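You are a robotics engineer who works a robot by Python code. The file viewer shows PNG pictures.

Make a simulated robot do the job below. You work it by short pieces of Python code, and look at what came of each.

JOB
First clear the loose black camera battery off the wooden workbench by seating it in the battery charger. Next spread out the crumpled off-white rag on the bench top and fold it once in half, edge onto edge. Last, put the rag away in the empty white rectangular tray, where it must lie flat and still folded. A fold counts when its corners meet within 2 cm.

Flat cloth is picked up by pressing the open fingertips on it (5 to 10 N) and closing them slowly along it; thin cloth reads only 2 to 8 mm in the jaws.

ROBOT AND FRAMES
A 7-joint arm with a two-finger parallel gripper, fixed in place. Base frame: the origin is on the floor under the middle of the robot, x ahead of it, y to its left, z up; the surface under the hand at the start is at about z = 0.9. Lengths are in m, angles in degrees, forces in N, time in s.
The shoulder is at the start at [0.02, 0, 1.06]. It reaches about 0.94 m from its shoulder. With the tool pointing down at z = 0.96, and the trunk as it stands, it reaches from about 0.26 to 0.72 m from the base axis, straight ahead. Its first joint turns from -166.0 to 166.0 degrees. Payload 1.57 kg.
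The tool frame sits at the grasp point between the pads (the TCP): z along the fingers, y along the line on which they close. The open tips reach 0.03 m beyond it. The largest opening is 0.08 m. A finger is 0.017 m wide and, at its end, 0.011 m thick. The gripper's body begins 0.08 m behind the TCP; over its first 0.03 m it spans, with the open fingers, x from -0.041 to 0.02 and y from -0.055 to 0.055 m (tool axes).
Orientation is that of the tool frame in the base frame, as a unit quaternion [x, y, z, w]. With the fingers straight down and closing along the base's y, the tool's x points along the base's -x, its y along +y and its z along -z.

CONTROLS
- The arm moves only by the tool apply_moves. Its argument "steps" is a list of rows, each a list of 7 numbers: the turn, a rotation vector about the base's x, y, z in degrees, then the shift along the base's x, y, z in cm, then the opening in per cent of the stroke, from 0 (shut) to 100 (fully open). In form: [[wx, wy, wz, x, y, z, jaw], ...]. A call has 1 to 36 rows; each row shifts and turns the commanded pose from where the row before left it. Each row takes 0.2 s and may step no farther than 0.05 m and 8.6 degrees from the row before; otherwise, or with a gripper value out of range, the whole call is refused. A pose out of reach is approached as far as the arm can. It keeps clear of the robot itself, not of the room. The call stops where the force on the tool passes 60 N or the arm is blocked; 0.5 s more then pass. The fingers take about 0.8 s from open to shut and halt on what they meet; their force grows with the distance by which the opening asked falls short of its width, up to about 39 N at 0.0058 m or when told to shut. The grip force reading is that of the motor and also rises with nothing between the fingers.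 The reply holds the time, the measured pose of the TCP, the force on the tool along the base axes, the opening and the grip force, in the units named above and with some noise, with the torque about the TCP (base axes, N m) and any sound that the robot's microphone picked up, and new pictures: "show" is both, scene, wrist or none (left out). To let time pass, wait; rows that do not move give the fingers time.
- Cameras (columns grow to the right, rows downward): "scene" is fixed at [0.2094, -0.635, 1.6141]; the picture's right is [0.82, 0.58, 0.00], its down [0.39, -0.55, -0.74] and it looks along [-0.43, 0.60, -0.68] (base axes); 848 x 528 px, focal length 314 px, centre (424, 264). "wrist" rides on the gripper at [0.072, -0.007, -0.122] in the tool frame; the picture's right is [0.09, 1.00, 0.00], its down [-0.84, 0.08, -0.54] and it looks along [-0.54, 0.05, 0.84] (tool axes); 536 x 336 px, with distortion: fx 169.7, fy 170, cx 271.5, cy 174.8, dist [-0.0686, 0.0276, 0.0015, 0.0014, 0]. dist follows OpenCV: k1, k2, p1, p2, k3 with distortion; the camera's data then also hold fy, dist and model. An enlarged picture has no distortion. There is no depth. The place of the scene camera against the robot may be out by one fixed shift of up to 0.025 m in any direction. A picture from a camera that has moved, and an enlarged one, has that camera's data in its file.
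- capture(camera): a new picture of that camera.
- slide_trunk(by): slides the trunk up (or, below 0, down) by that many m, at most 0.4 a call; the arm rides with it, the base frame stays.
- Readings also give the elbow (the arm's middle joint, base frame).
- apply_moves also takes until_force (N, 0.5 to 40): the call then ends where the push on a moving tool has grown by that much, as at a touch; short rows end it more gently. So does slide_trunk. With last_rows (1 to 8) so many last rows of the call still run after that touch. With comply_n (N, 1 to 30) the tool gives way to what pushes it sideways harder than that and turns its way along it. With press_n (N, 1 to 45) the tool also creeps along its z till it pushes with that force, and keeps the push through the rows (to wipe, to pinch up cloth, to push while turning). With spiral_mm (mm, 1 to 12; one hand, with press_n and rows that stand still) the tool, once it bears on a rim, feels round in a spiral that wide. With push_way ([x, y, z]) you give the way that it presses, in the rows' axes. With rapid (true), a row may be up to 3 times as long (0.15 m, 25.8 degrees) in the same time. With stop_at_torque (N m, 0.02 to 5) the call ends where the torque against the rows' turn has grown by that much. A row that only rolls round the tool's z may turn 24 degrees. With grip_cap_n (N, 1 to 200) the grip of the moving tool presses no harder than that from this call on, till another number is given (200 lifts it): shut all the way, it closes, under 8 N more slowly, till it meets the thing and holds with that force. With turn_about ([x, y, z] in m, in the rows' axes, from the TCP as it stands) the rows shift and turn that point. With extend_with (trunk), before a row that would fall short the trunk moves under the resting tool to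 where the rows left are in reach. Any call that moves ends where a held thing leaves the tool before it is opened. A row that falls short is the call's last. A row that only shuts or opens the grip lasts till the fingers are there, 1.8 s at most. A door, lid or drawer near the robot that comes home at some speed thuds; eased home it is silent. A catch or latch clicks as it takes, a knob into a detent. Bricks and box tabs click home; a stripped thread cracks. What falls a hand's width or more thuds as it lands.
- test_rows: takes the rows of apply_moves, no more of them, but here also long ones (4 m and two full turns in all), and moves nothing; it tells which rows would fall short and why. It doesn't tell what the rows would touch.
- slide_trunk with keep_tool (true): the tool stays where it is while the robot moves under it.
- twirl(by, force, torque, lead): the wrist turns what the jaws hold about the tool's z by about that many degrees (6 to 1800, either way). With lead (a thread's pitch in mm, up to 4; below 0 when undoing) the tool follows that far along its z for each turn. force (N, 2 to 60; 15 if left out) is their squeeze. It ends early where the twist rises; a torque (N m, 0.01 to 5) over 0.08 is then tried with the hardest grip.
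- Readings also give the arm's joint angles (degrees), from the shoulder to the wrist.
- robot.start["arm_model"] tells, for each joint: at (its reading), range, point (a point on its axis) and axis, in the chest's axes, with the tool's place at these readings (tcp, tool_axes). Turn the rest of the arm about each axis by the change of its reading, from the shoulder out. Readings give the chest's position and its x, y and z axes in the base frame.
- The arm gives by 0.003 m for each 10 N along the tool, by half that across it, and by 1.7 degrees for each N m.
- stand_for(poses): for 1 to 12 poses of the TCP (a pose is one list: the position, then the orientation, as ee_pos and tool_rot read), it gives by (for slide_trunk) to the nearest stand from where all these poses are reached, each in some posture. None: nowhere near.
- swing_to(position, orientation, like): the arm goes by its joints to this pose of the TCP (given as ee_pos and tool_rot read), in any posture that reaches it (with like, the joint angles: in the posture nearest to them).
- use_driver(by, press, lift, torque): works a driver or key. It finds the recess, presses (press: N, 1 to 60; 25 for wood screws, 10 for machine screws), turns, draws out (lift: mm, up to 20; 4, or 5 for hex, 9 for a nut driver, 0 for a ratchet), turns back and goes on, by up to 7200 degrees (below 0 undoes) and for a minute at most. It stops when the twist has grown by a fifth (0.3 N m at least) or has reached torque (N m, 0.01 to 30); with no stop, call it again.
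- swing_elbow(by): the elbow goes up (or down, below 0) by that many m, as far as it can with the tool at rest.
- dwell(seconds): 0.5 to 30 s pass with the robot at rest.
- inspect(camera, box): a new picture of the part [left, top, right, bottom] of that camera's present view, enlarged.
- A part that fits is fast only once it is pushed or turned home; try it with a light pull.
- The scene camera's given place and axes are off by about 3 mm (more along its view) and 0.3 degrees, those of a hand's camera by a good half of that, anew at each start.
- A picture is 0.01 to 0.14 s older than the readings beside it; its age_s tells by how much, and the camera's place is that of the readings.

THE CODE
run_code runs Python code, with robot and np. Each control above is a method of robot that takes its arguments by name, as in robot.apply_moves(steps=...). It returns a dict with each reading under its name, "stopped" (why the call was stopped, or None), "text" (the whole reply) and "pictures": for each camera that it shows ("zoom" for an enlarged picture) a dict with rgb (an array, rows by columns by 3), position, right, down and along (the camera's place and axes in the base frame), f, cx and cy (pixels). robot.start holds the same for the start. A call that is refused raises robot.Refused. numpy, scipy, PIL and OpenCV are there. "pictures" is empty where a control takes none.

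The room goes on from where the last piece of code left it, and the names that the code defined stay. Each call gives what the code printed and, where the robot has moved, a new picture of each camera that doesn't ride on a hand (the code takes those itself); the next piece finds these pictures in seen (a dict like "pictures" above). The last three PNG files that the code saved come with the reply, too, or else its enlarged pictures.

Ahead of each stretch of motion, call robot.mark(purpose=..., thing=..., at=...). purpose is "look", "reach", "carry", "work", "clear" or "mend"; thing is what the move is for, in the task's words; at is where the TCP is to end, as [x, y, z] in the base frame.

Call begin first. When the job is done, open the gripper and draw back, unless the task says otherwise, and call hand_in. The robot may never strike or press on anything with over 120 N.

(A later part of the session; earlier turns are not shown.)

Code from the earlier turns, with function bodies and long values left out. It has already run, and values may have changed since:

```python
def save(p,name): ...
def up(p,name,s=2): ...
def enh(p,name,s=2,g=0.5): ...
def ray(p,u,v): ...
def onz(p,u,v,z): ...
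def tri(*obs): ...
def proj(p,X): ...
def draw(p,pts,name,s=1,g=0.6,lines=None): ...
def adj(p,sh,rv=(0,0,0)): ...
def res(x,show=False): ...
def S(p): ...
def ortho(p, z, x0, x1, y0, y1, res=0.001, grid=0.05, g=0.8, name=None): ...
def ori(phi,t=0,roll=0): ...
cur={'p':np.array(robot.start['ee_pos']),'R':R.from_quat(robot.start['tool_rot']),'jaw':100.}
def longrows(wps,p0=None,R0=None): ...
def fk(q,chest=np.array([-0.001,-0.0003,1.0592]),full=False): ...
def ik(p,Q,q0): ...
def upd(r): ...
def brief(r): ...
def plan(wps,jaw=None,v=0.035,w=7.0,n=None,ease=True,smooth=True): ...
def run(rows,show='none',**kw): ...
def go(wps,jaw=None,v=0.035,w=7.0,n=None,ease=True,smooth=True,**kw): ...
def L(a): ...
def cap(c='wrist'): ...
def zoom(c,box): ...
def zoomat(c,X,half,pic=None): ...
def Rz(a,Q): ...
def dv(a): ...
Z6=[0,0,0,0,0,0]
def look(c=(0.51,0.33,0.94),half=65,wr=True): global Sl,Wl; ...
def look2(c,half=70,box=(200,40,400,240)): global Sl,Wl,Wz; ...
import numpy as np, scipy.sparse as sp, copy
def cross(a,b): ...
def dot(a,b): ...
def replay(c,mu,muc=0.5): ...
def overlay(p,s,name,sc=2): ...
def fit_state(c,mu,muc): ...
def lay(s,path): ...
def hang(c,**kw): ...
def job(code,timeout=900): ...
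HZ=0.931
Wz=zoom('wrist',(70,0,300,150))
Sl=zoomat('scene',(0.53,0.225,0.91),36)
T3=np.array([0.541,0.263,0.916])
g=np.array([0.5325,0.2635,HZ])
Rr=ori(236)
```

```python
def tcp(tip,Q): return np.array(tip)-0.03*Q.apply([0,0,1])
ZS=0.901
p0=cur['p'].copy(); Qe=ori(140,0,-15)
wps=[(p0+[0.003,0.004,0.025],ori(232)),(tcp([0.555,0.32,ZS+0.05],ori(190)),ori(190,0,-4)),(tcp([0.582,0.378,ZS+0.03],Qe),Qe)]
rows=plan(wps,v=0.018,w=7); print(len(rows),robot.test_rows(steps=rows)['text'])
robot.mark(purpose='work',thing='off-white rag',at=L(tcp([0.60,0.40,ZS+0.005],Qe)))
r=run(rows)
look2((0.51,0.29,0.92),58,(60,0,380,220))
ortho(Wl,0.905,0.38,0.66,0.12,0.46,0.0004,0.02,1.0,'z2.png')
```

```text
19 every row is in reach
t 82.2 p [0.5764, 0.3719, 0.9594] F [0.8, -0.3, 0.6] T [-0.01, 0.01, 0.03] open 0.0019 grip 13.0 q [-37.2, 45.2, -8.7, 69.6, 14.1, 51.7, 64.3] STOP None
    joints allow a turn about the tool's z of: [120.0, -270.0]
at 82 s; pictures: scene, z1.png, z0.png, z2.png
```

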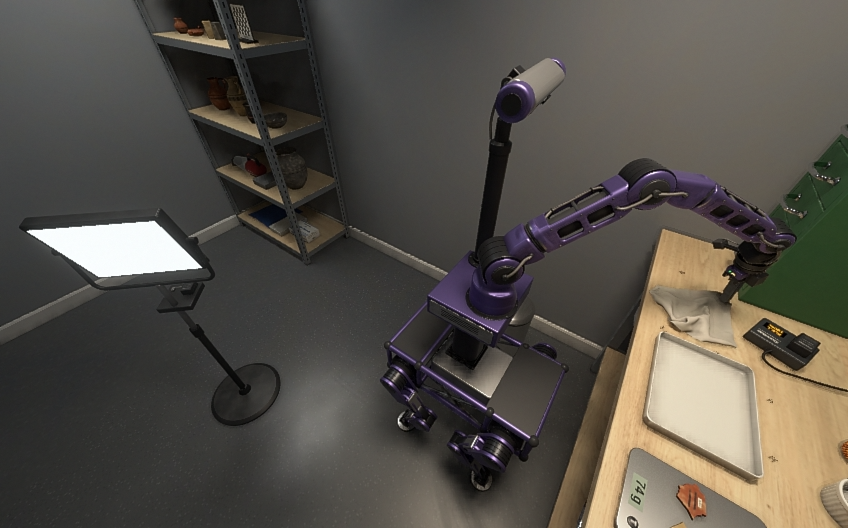

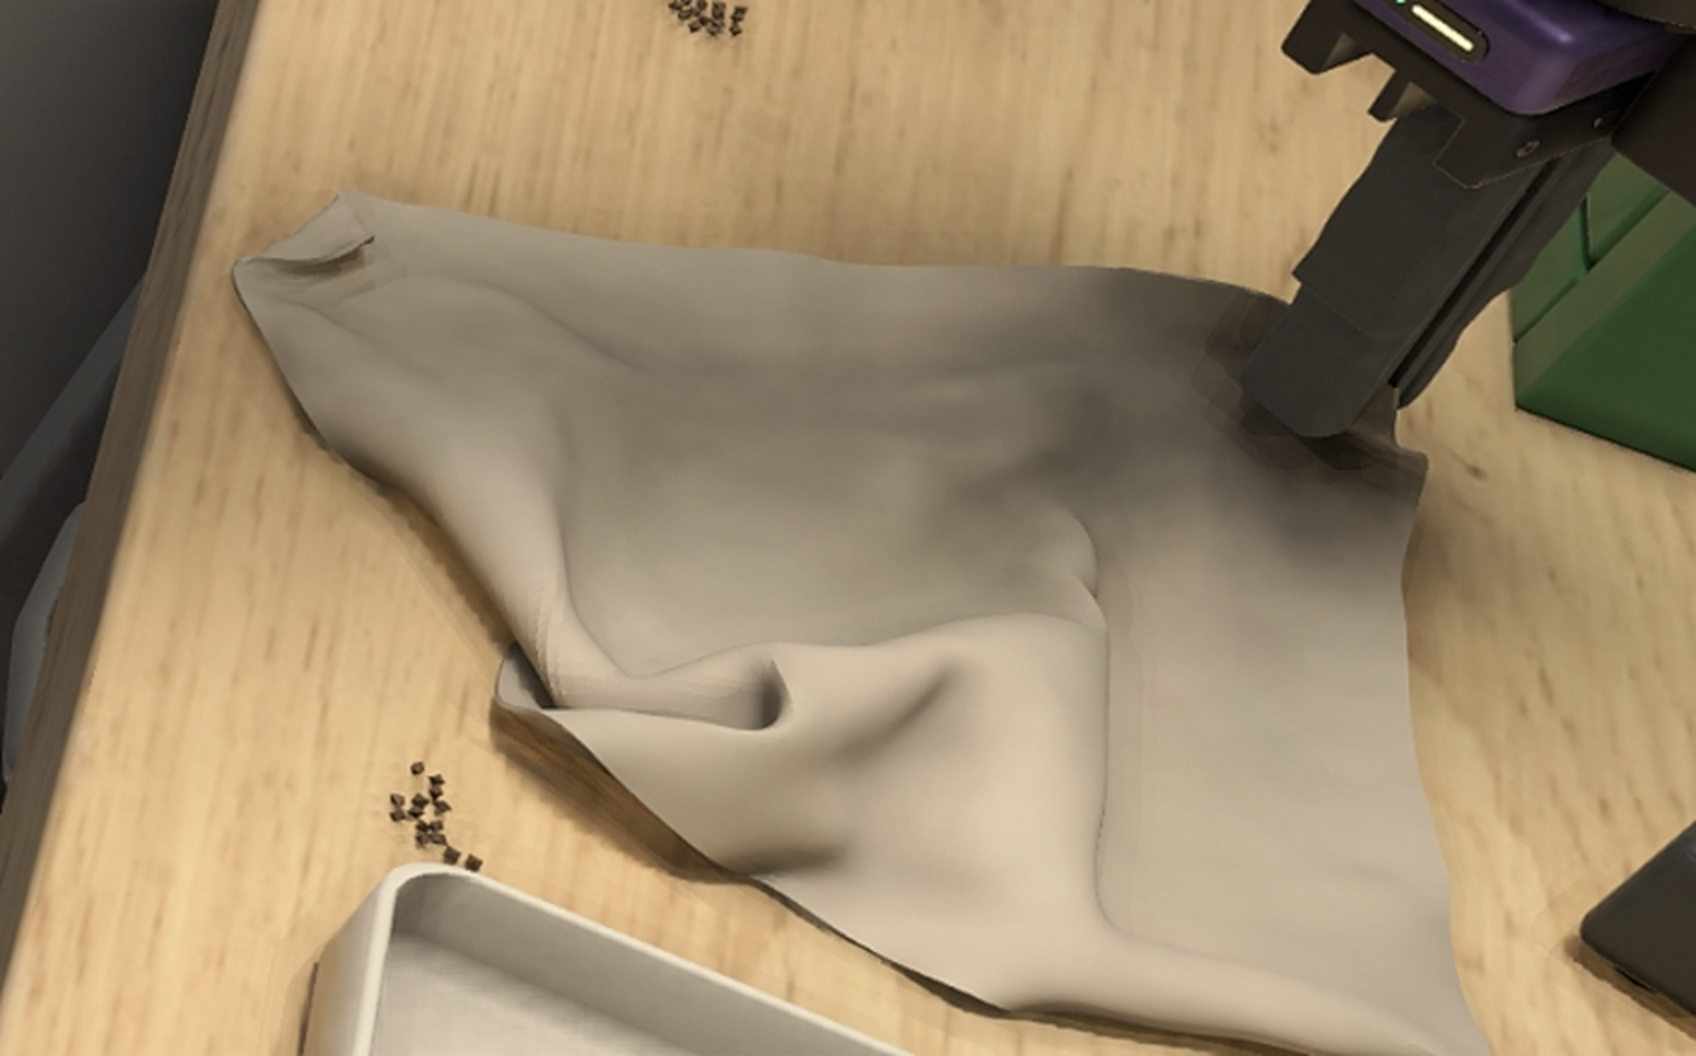

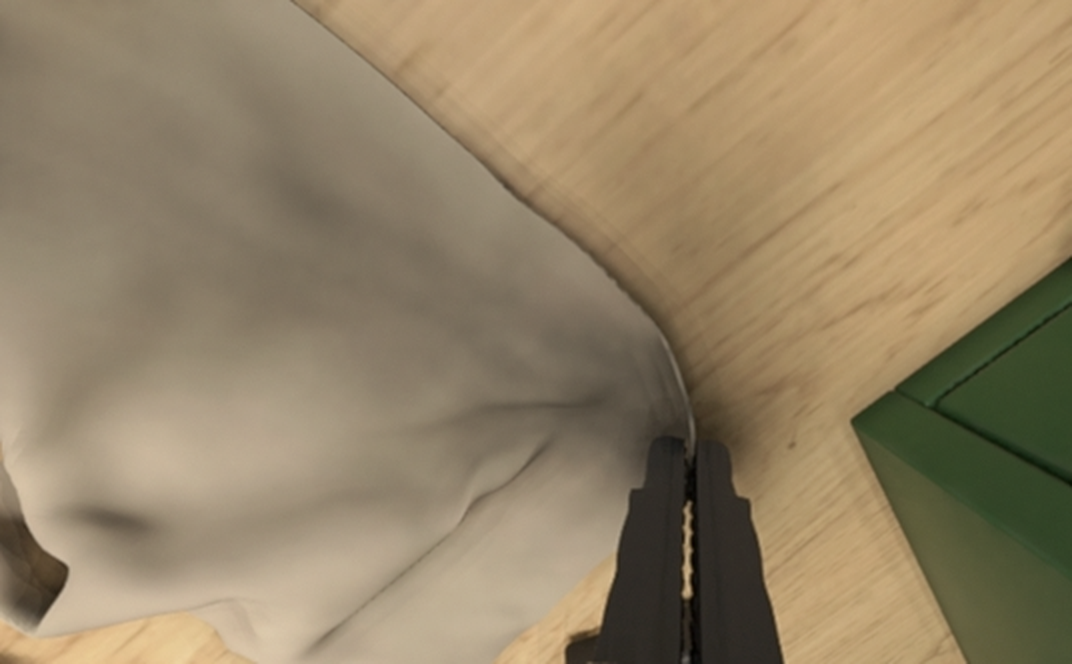

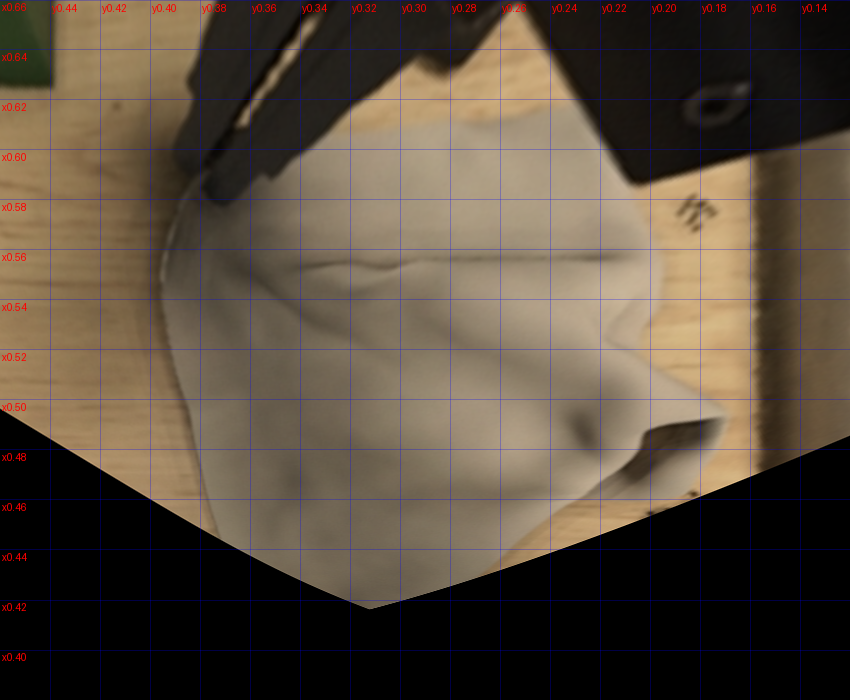

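```python
def top(name='z2.png',z=0.903,c=(0.52,0.29,0.90),half=66):
    global St
    St=zoomat('scene',c,half); return ortho(St,z,0.37,0.67,0.12,0.47,0.00035,0.02,1.0,name)
top()
for k,uv in {'C1a':(232,272),'C1b':(342,192),'C1tip':(374,240),'w3':(1427,458),'C2':(505,660)}.items(): print(k,onz(Sl,uv[0]/2,uv[1]/2,0.905))
```

```text
C1a [0.4028 0.3182 0.905 ]
C1b [0.419 0.359 0.905]
C1tip [0.4266 0.3467 0.905 ]
w3 [0.6127 0.4036 0.905 ]
C2 [0.4624 0.2325 0.905 ]
at 82 s; pictures: z2.png
```

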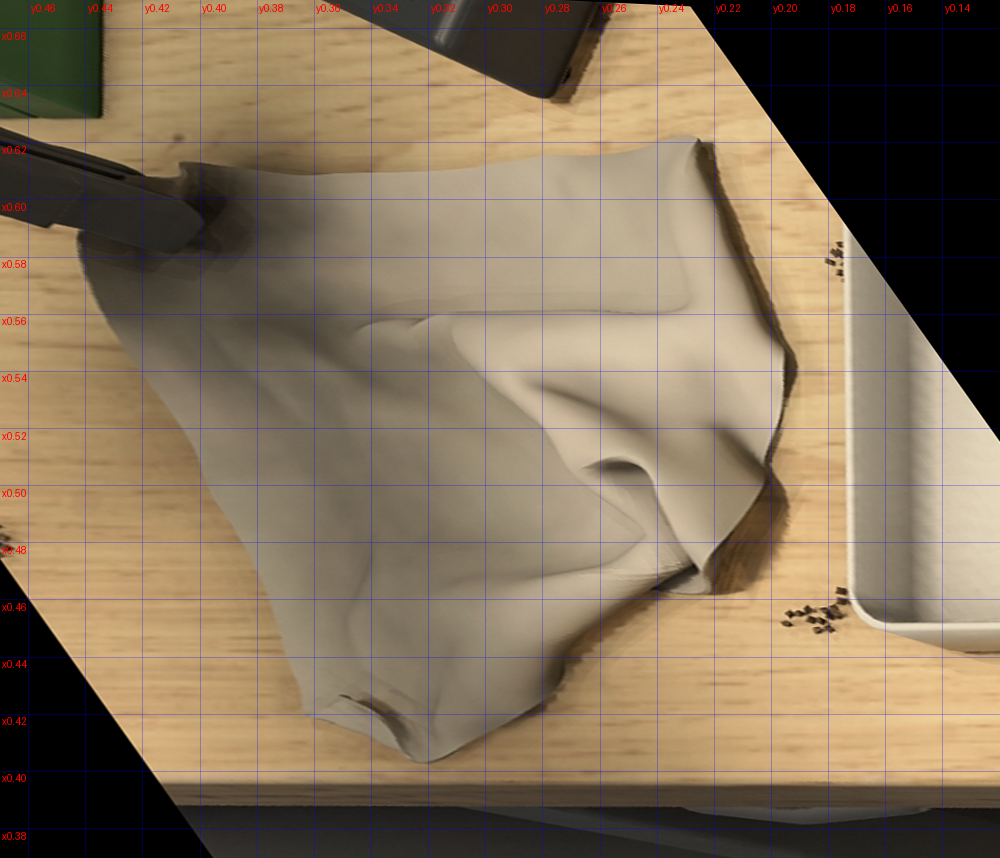

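```python
Qe=ori(135,0,-17); a=np.array([0.586,0.382,ZS+0.0065])
robot.mark(purpose='work',thing='off-white rag',at=L(tcp(a,Qe)))
r=go([(tcp(a,Qe),Qe)],v=0.012)
b=a+0.038*dv(33)+[0,0,0.002]
robot.mark(purpose='clear',thing='off-white rag',at=L(tcp(b,Qe)+[-0.015,-0.012,0.045]))
r=run([Z6+[12]])
rows=plan([(tcp(b,Qe),Qe)],v=0.013); r=run(rows)
enh(zoomat('scene',b,25),'z1.png',1,0.8); up(cap(),'w0.png')
```

```text
t 83.2 p [0.5816, 0.3756, 0.9364] F [-0.2, -0.2, 0.9] T [0.0, 0.0, 0.01] open 0.0019 grip 13.4 q [-38.2, 46.6, -9.8, 71.6, 15.2, 46.7, 68.7] STOP None
    joints allow a turn about the tool's z of: [120.0, -280.0]
t 88.3 p [0.5814, 0.3759, 0.9364] F [0.2, 0.6, -0.4] T [0.0, 0.0, -0.03] open 0.0101 grip 0.0 q [-38.6, 46.6, -10.2, 71.6, 14.8, 46.6, 69.1] STOP None
    mean force: [0.05, -0.02, 0.06]
    joints allow a turn about the tool's z of: [120.0, -280.0]
t 89.5 p [0.6118, 0.3965, 0.9392] F [-0.3, 0.3, -0.2] T [-0.02, -0.02, 0.01] open 0.0101 grip 0.1 q [-37.6, 53.0, -10.0, 59.0, 15.0, 52.4, 70.3] STOP None
    joints allow a turn about the tool's z of: [120.0, -270.0]
at 90 s; pictures: scene, z1.png, w0.png
```

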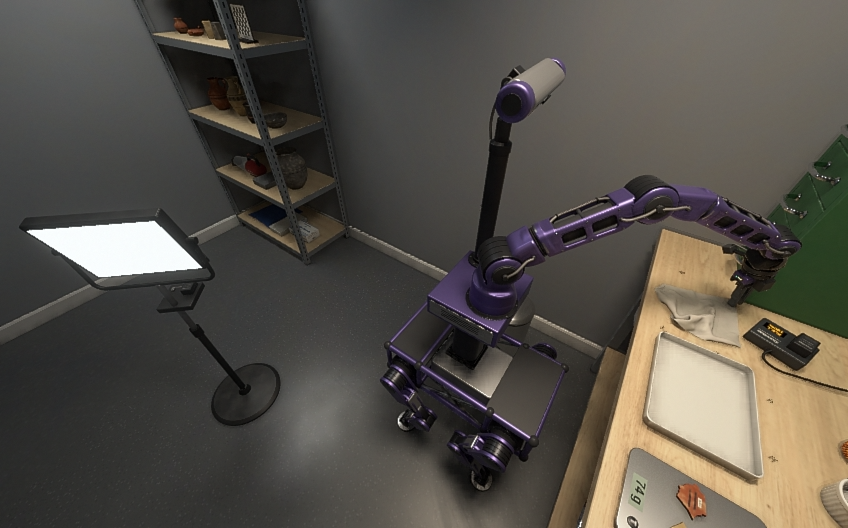

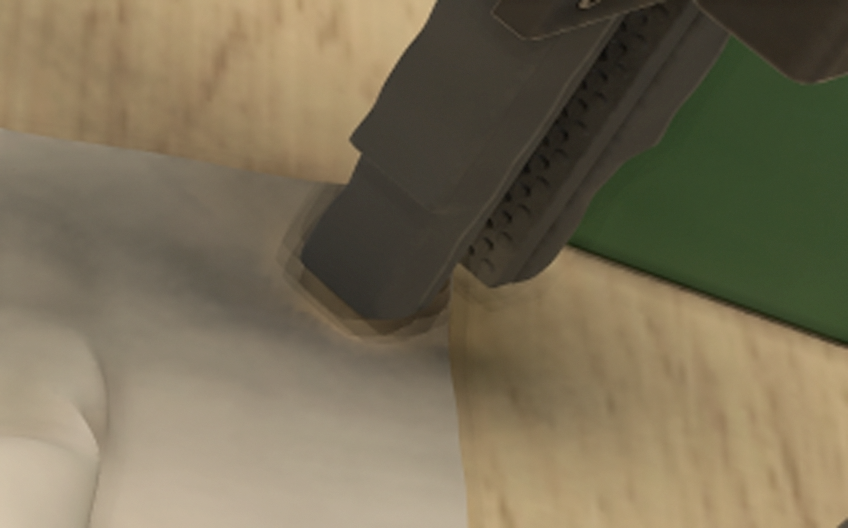

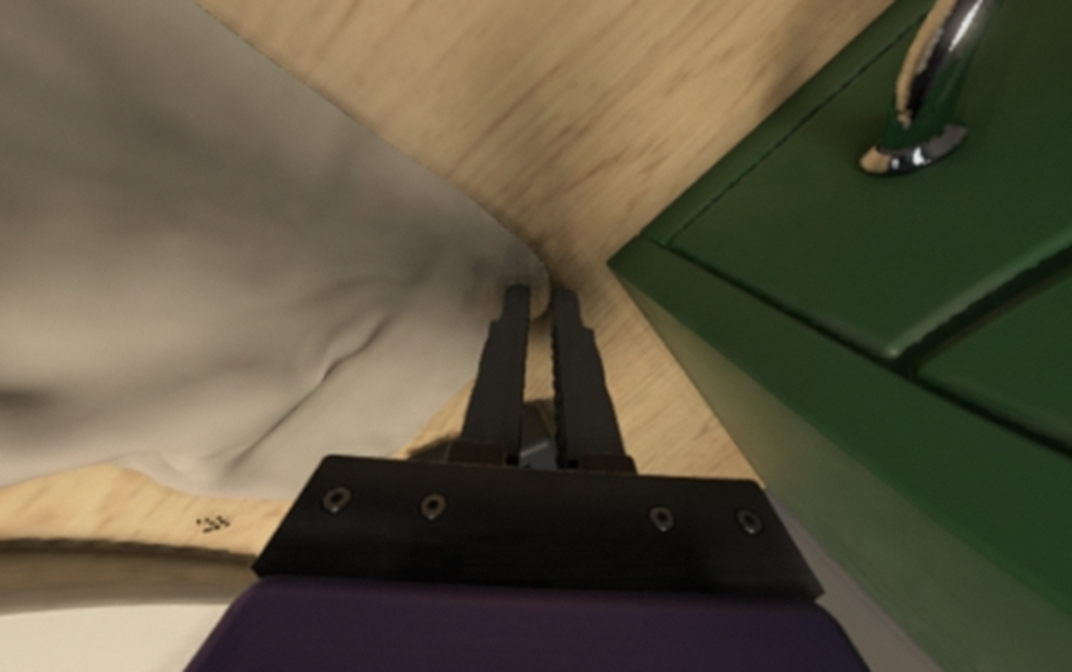

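```python
p0=cur['p'].copy(); g=np.array([0.425,0.35,HZ])
robot.mark(purpose='reach',thing='off-white rag',at=L(g))
wps=[(p0+[-0.004,-0.004,0.03],Qe),(np.array([0.53,0.37,0.995]),ori(180,0,-6)),(g+[0,0,0.055],ori(240))]
r=go(wps,jaw=42,v=0.032,w=8)
look2((0.51,0.29,0.92),58,(180,70,360,185))
top()
```

```text
t 93.6 p [0.4228, 0.3506, 0.9864] F [-0.4, -0.6, 0.4] T [-0.02, 0.01, -0.01] open 0.0338 grip 0.1 q [-33.3, 30.8, 10.7, 89.0, -6.4, 60.9, -14.6] STOP None
    joints allow a turn about the tool's z of: [230.0, -190.0]
at 94 s; pictures: scene, z1.png, z0.png, z2.png
```

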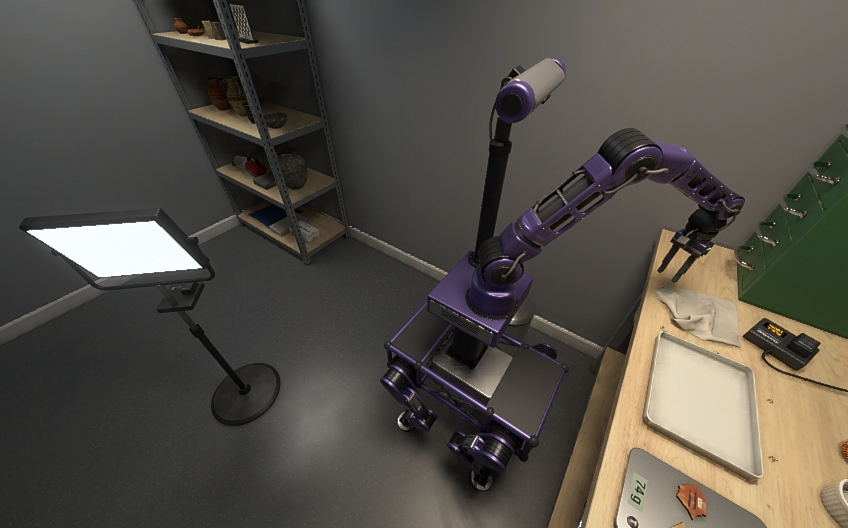

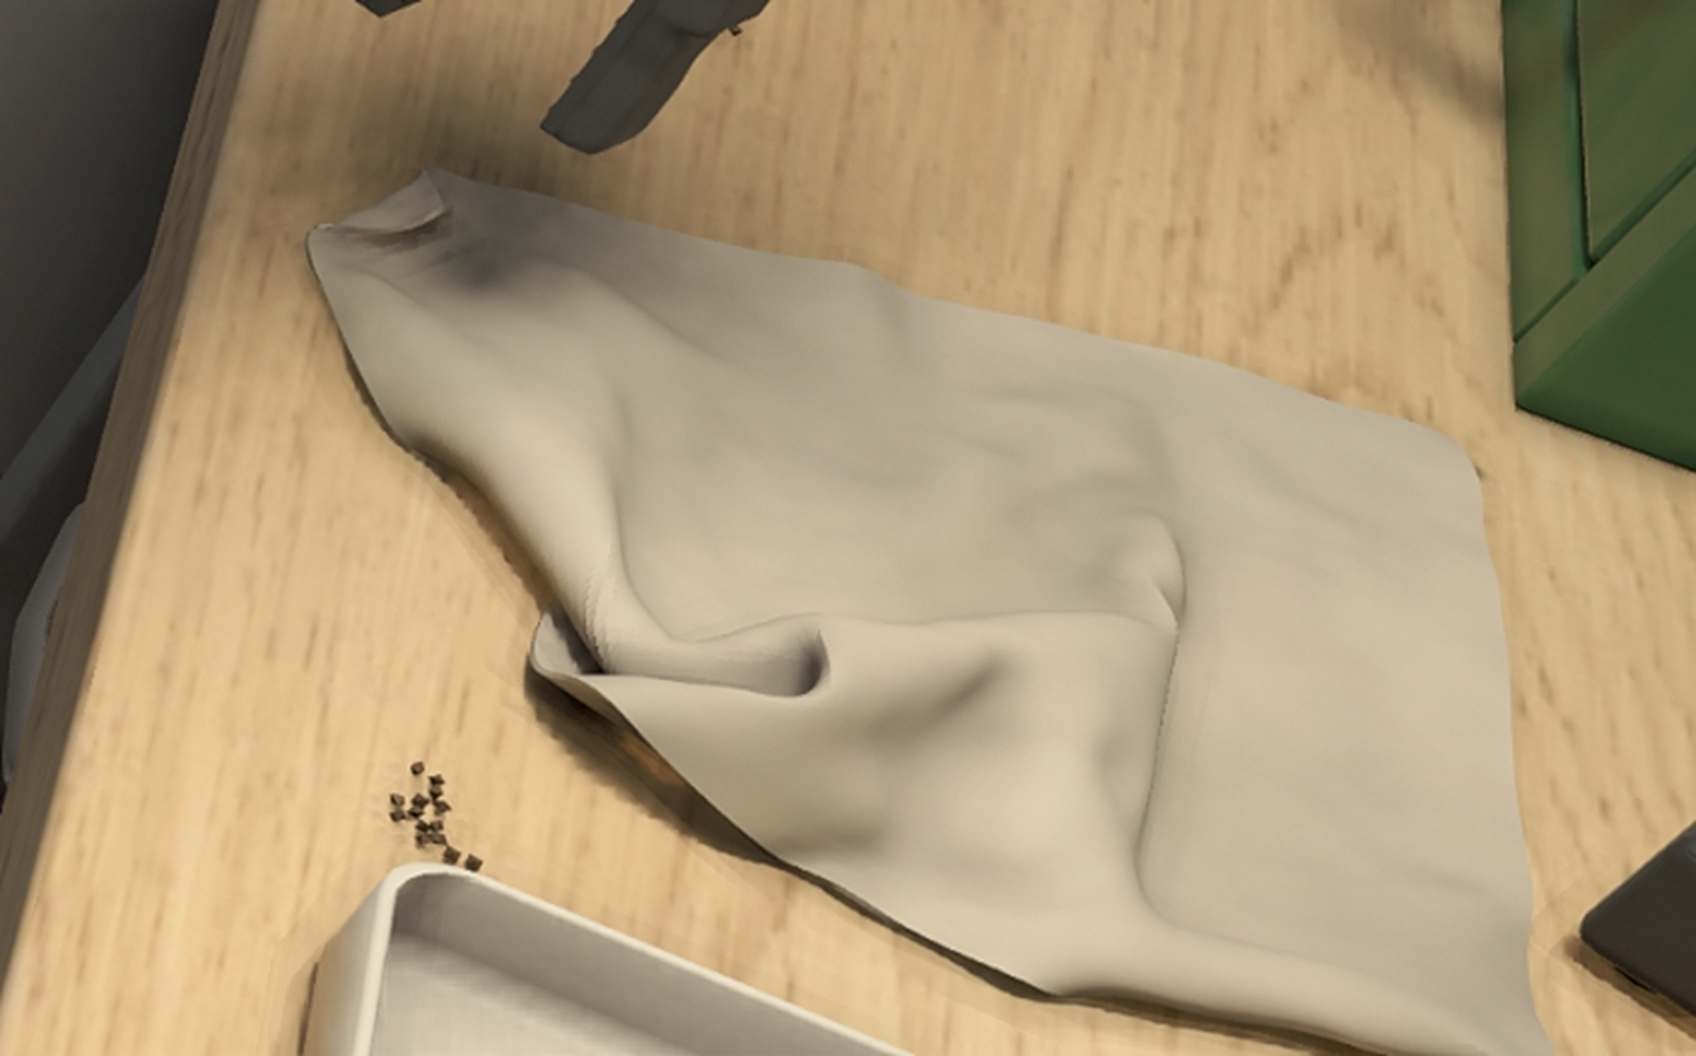

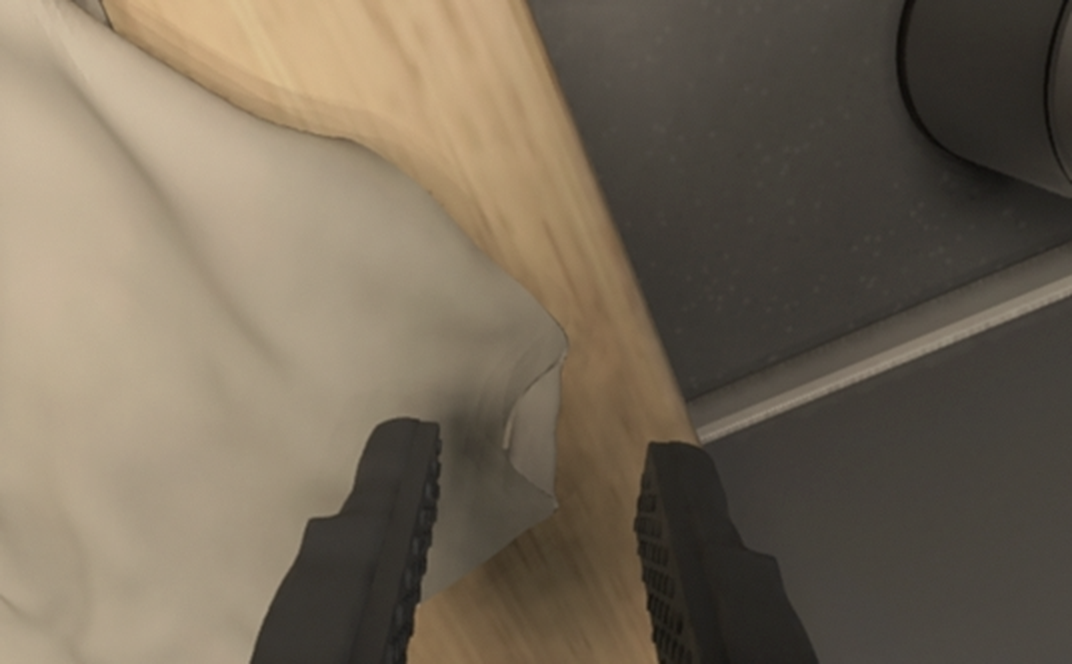

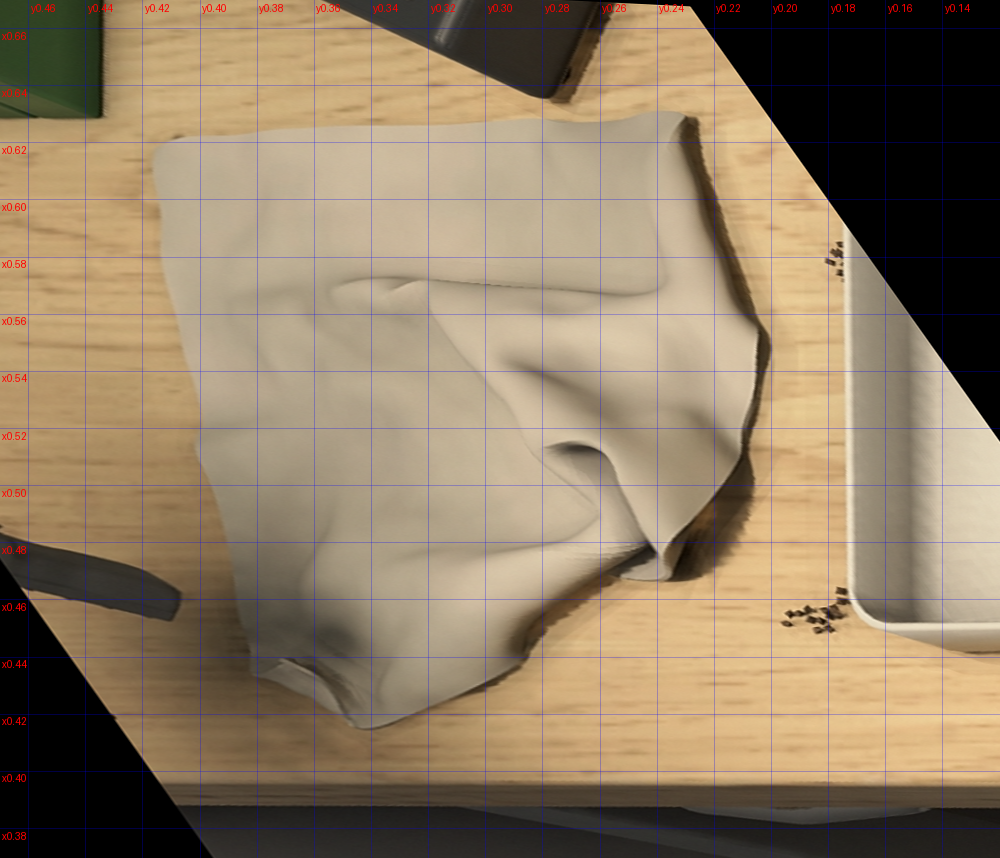

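```python
f1=onz(Wz,567/2,350/2,0.905); f2=onz(Wz,556/2,507/2,0.905); tp=tri((Wz,505/2,450/2),(Sl,446/2,210/2)); print(f1,f2,tp)
fd=np.degrees(np.arctan2(*(f2-f1)[1::-1])); print(fd)
mid=f1+(f2-f1)*0.56
g=np.r_[mid[:2],HZ+0.002]-0.003*dv(fd+90); Rr=ori(fd+180); print(g)
robot.mark(purpose='reach',thing='off-white rag',at=L(g))
r=go([(g+[0,0,0.02],Rr),(g,Rr)],v=0.015)
look2(g-[0,0,0.02],25,(200,90,340,185))
```

```text
[0.4171 0.3442 0.905 ] [0.4348 0.378  0.905 ] (array([0.4372, 0.3574, 0.9114]), [array([-0.0009,  0.0001, -0.0002]), array([ 0.0009, -0.0001,  0.0002])])
62.31606656616219
[0.4297 0.3617 0.933 ]
t 95.0 p [0.4308, 0.3619, 0.9315] F [-0.3, 0.7, -0.7] T [-0.01, -0.03, 0.0] open 0.0338 grip 0.0 q [-33.7, 36.3, 10.8, 89.6, -7.5, 54.6, -15.5] STOP None
    joints allow a turn about the tool's z of: [230.0, -190.0]
at 95 s; pictures: scene, z1.png, z0.png
```

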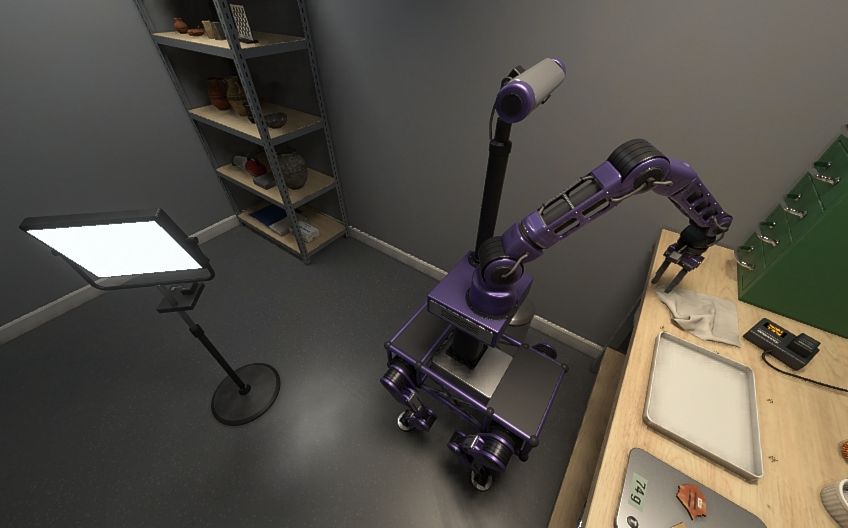

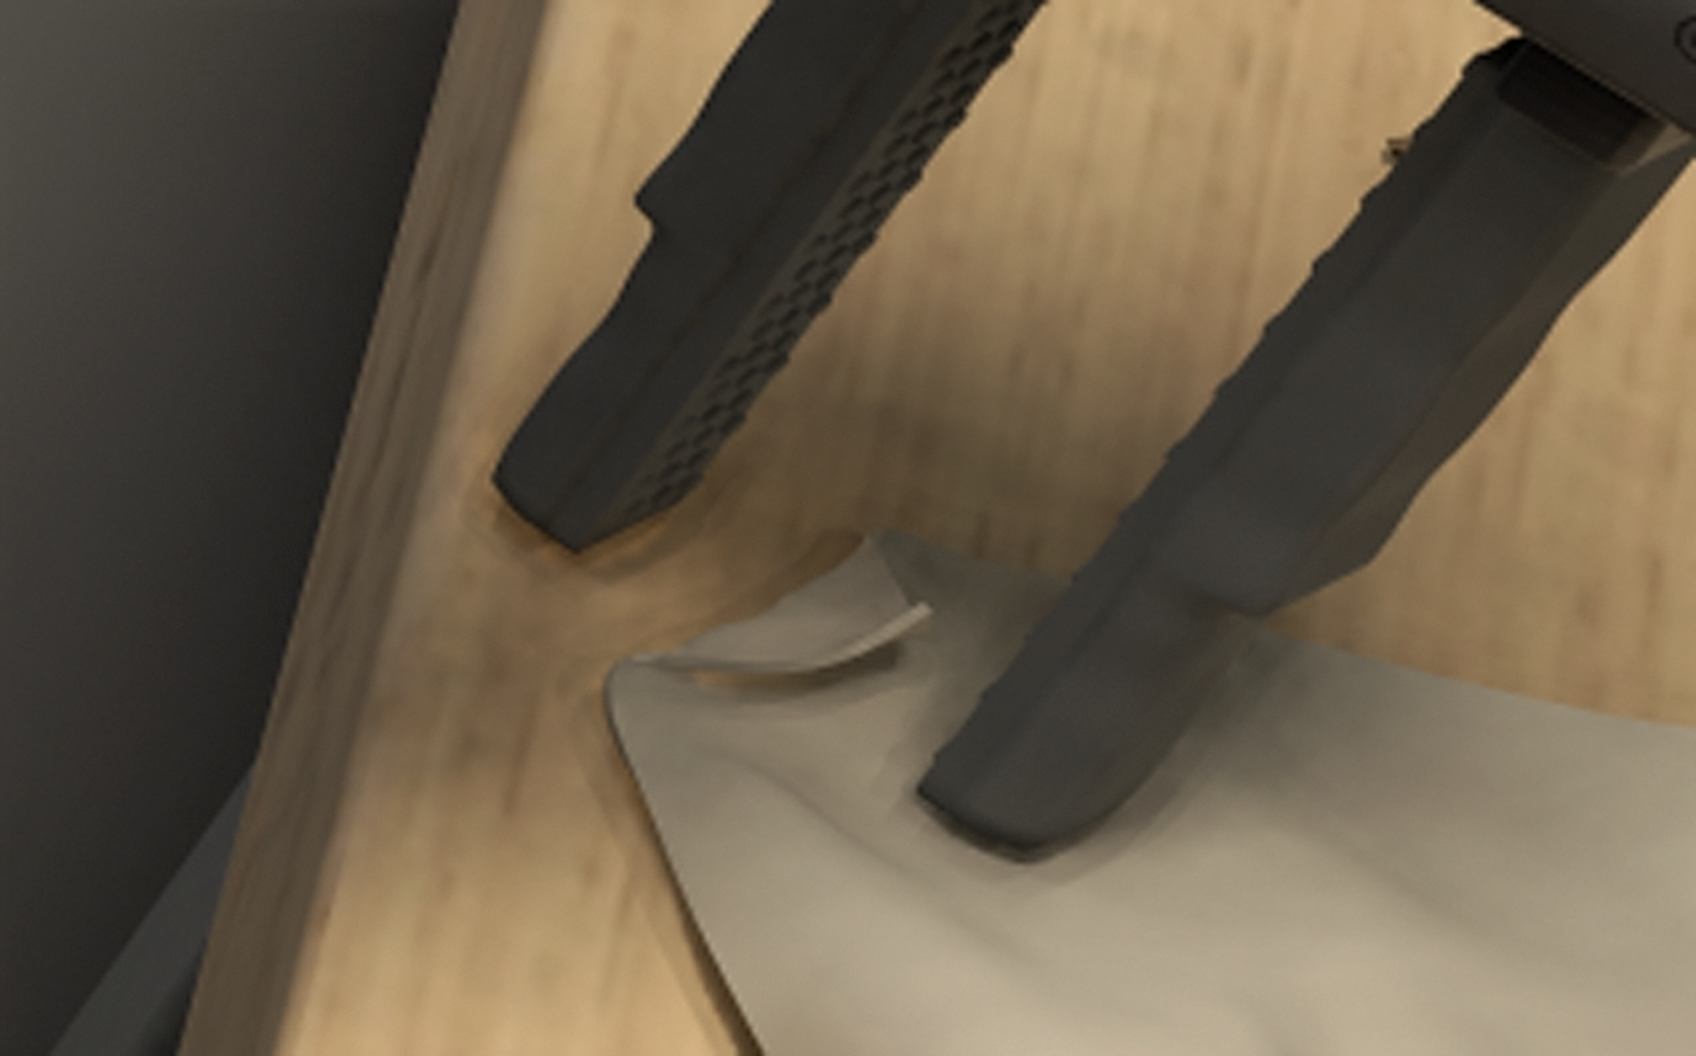

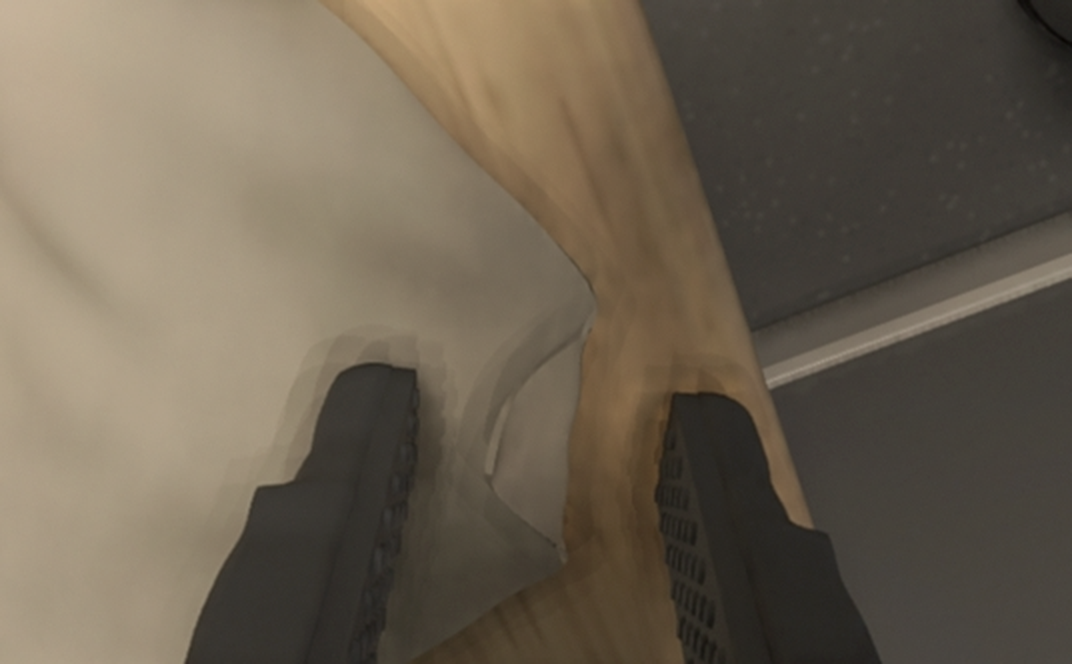

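```python
robot.mark(purpose='work',thing='off-white rag',at=[0.425,0.388,HZ+0.005])
r=run([[0,0,0,0,0,0.03,34],[0,0,0,0,0,0.03,26],[0,0,0,0,0,0.03,18],[0,0,0,0,0,0,10],Z6+[0]])
enh(zoom('wrist',(200,90,340,185)),'z0.png',2,0.9)
if r['opening']>0.001:
    p0=cur['p'].copy()
    r=go([(p0+[-0.002,0.008,0.008],ori(238)),(np.array([0.424,0.389,HZ+0.006]),ori(228))],v=0.012)
Sl=zoomat('scene',(0.47,0.32,0.92),42); enh(Sl,'z1.png',2,0.9); top()
```

```text
t 97.2 p [0.4298, 0.3619, 0.9332] F [-0.3, 0.8, 1.2] T [0.02, 0.01, 0.0] open 0.0017 grip 24.3 q [-33.7, 36.2, 10.8, 89.5, -7.5, 54.8, -15.4] STOP None
    mean force: [-0.05, 0.34, 0.3]
    joints allow a turn about the tool's z of: [230.0, -190.0]
t 98.5 p [0.4248, 0.3901, 0.9374] F [0.4, -0.1, -0.1] T [0.03, 0.02, 0.02] open 0.0017 grip 24.1 q [-38.6, 37.9, 7.7, 85.3, -5.7, 57.4, -0.4] STOP None
    joints allow a turn about the tool's z of: [210.0, -200.0]
at 98 s; pictures: scene, z0.png, z1.png, z2.png
```

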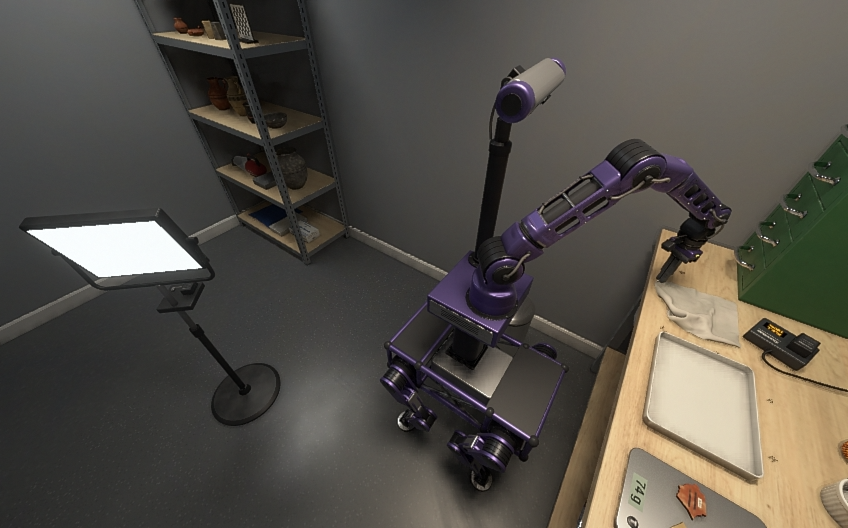

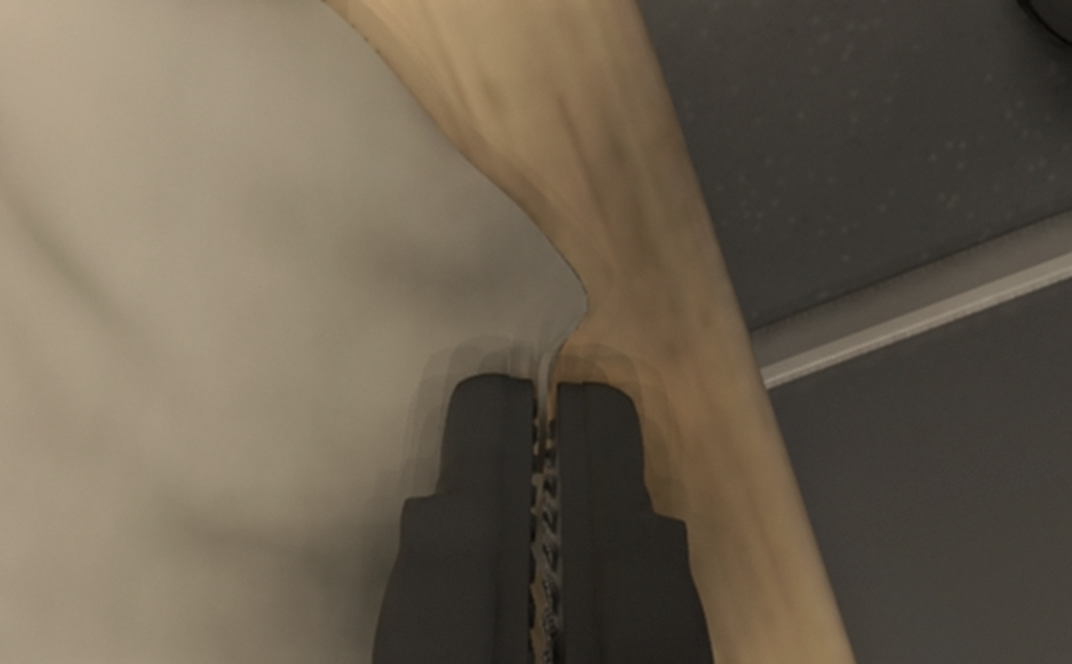

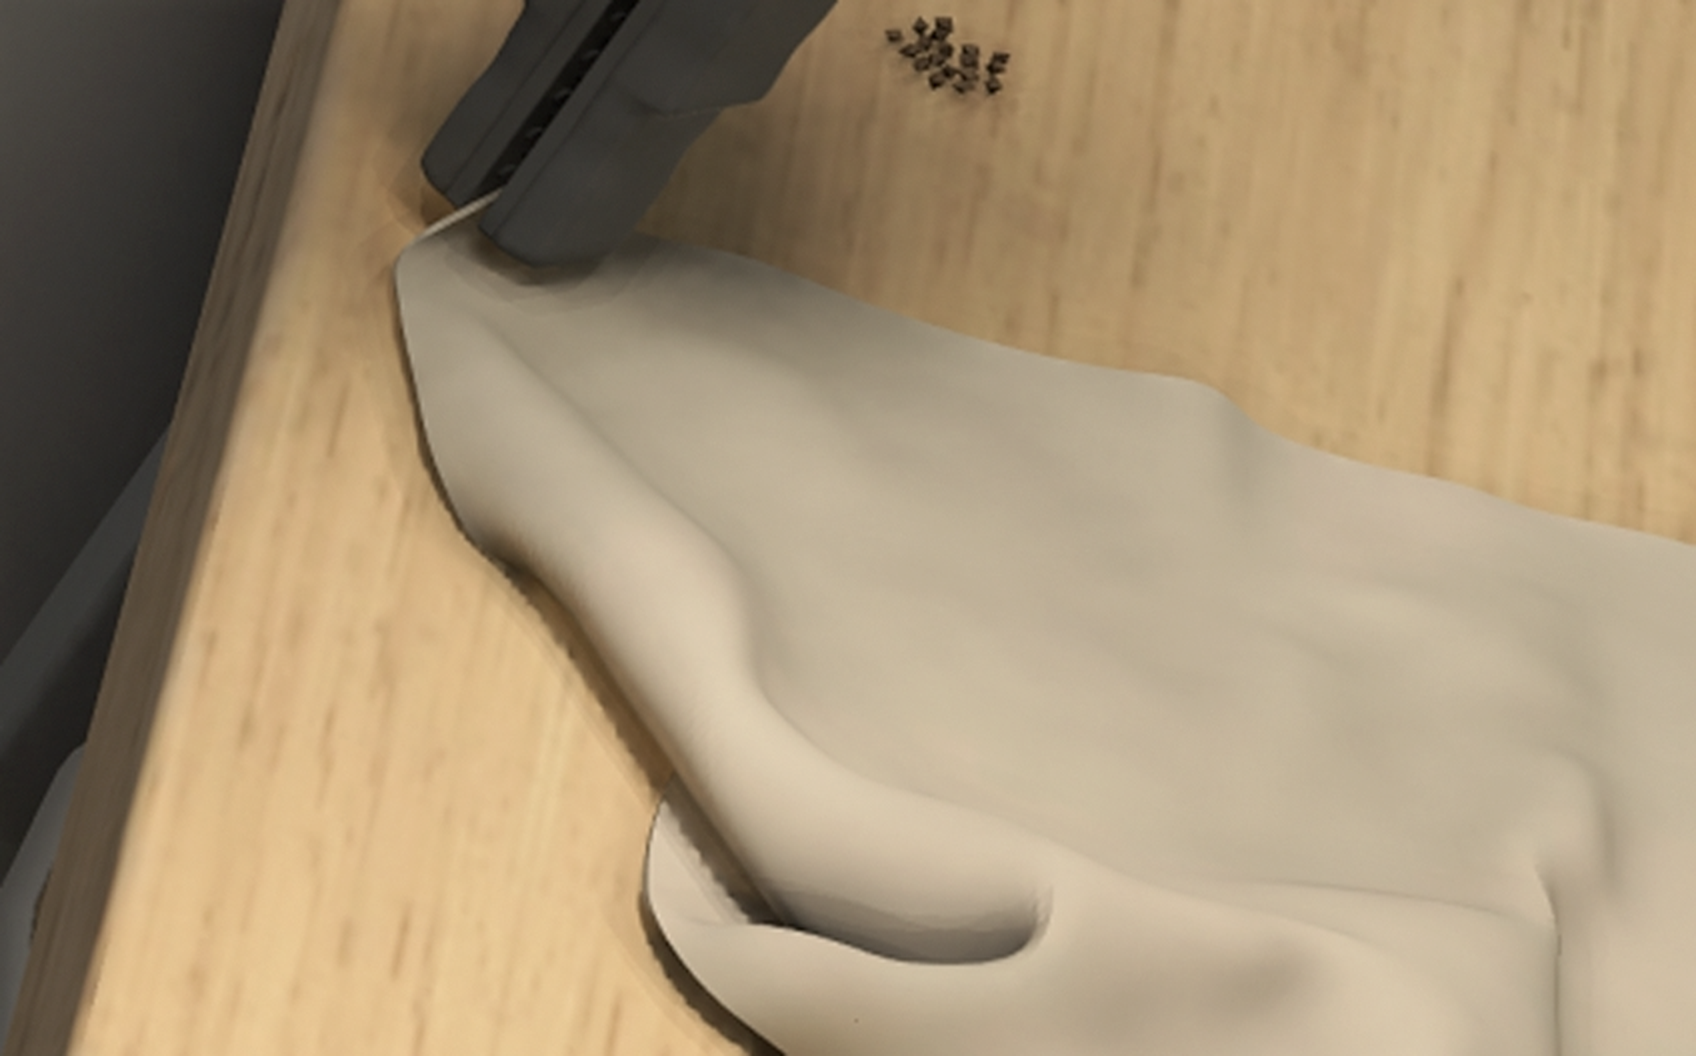

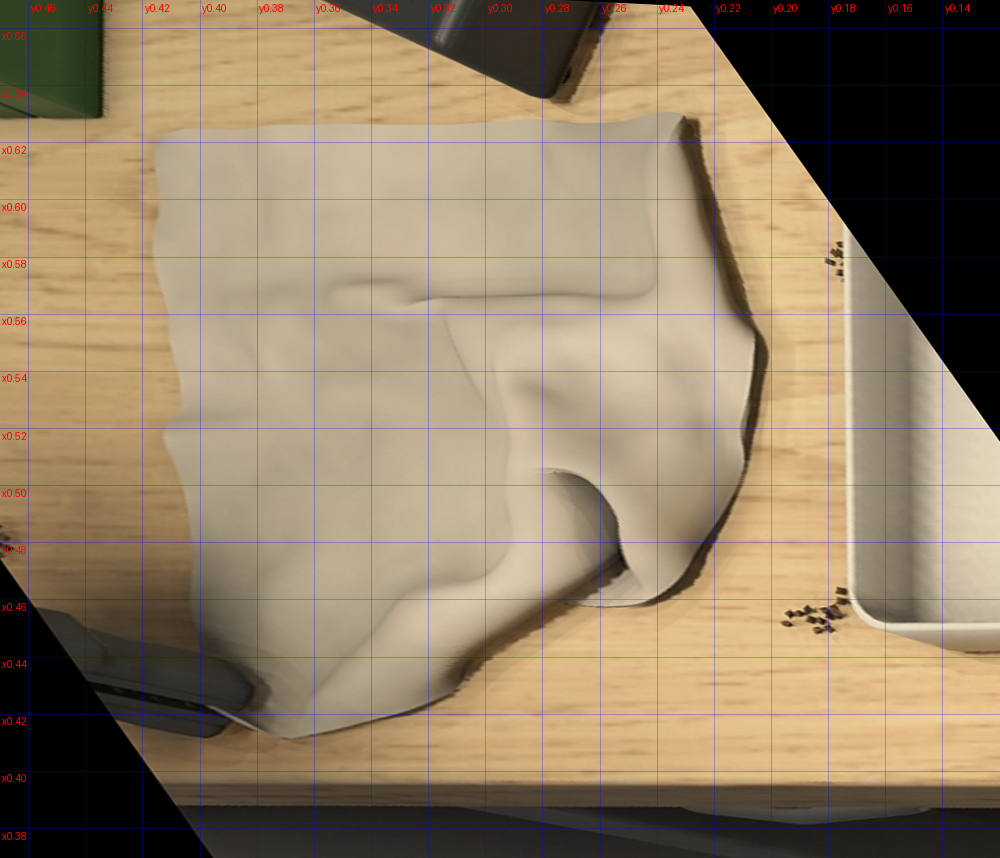

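```python
p0=cur['p'].copy(); Q0=ori(228); b=p0+0.026*dv(136)
robot.mark(purpose='clear',thing='off-white rag',at=L(b+[0,0,0.03]))
r=run([Z6+[16]])
g=np.array([0.462,0.252,HZ])
r=go([(b+[0,0,-0.001],Q0),(b+0.004*dv(136)+[0,0,0.025],Q0)],v=0.014)
robot.mark(purpose='reach',thing='off-white rag',at=L(g))
r=go([((b+g)/2+[0,0,0.05],ori(205)),(g+[-0.005,0,0.055],ori(180))],v=0.03)
look2((0.48,0.28,0.92),42,(180,60,370,185)); top()
```

```text
t 99.0 p [0.4246, 0.3905, 0.9372] F [-0.5, 0.0, -0.1] T [0.0, -0.01, -0.01] open 0.0129 grip 0.0 q [-38.7, 38.0, 7.7, 85.2, -5.7, 57.4, -0.3] STOP None
    mean force: [0.24, 0.31, 0.09]
    joints allow a turn about the tool's z of: [210.0, -200.0]
t 100.4 p [0.4041, 0.4093, 0.9626] F [-0.3, -0.4, 0.0] T [0.01, -0.02, 0.01] open 0.0129 grip 0.0 q [-41.5, 36.1, 8.1, 83.9, -5.5, 60.6, 3.1] STOP None
    joints allow a turn about the tool's z of: [210.0, -210.0]
t 102.7 p [0.4559, 0.2528, 0.9857] F [0.4, 0.1, -0.5] T [0.0, -0.01, 0.01] open 0.0129 grip 0.0 q [-32.9, 25.7, -3.6, 97.0, 1.9, 57.0, 28.4] STOP None
    joints allow a turn about the tool's z of: [190.0, -250.0]
at 103 s; pictures: scene, z1.png, z0.png, z2.png
```

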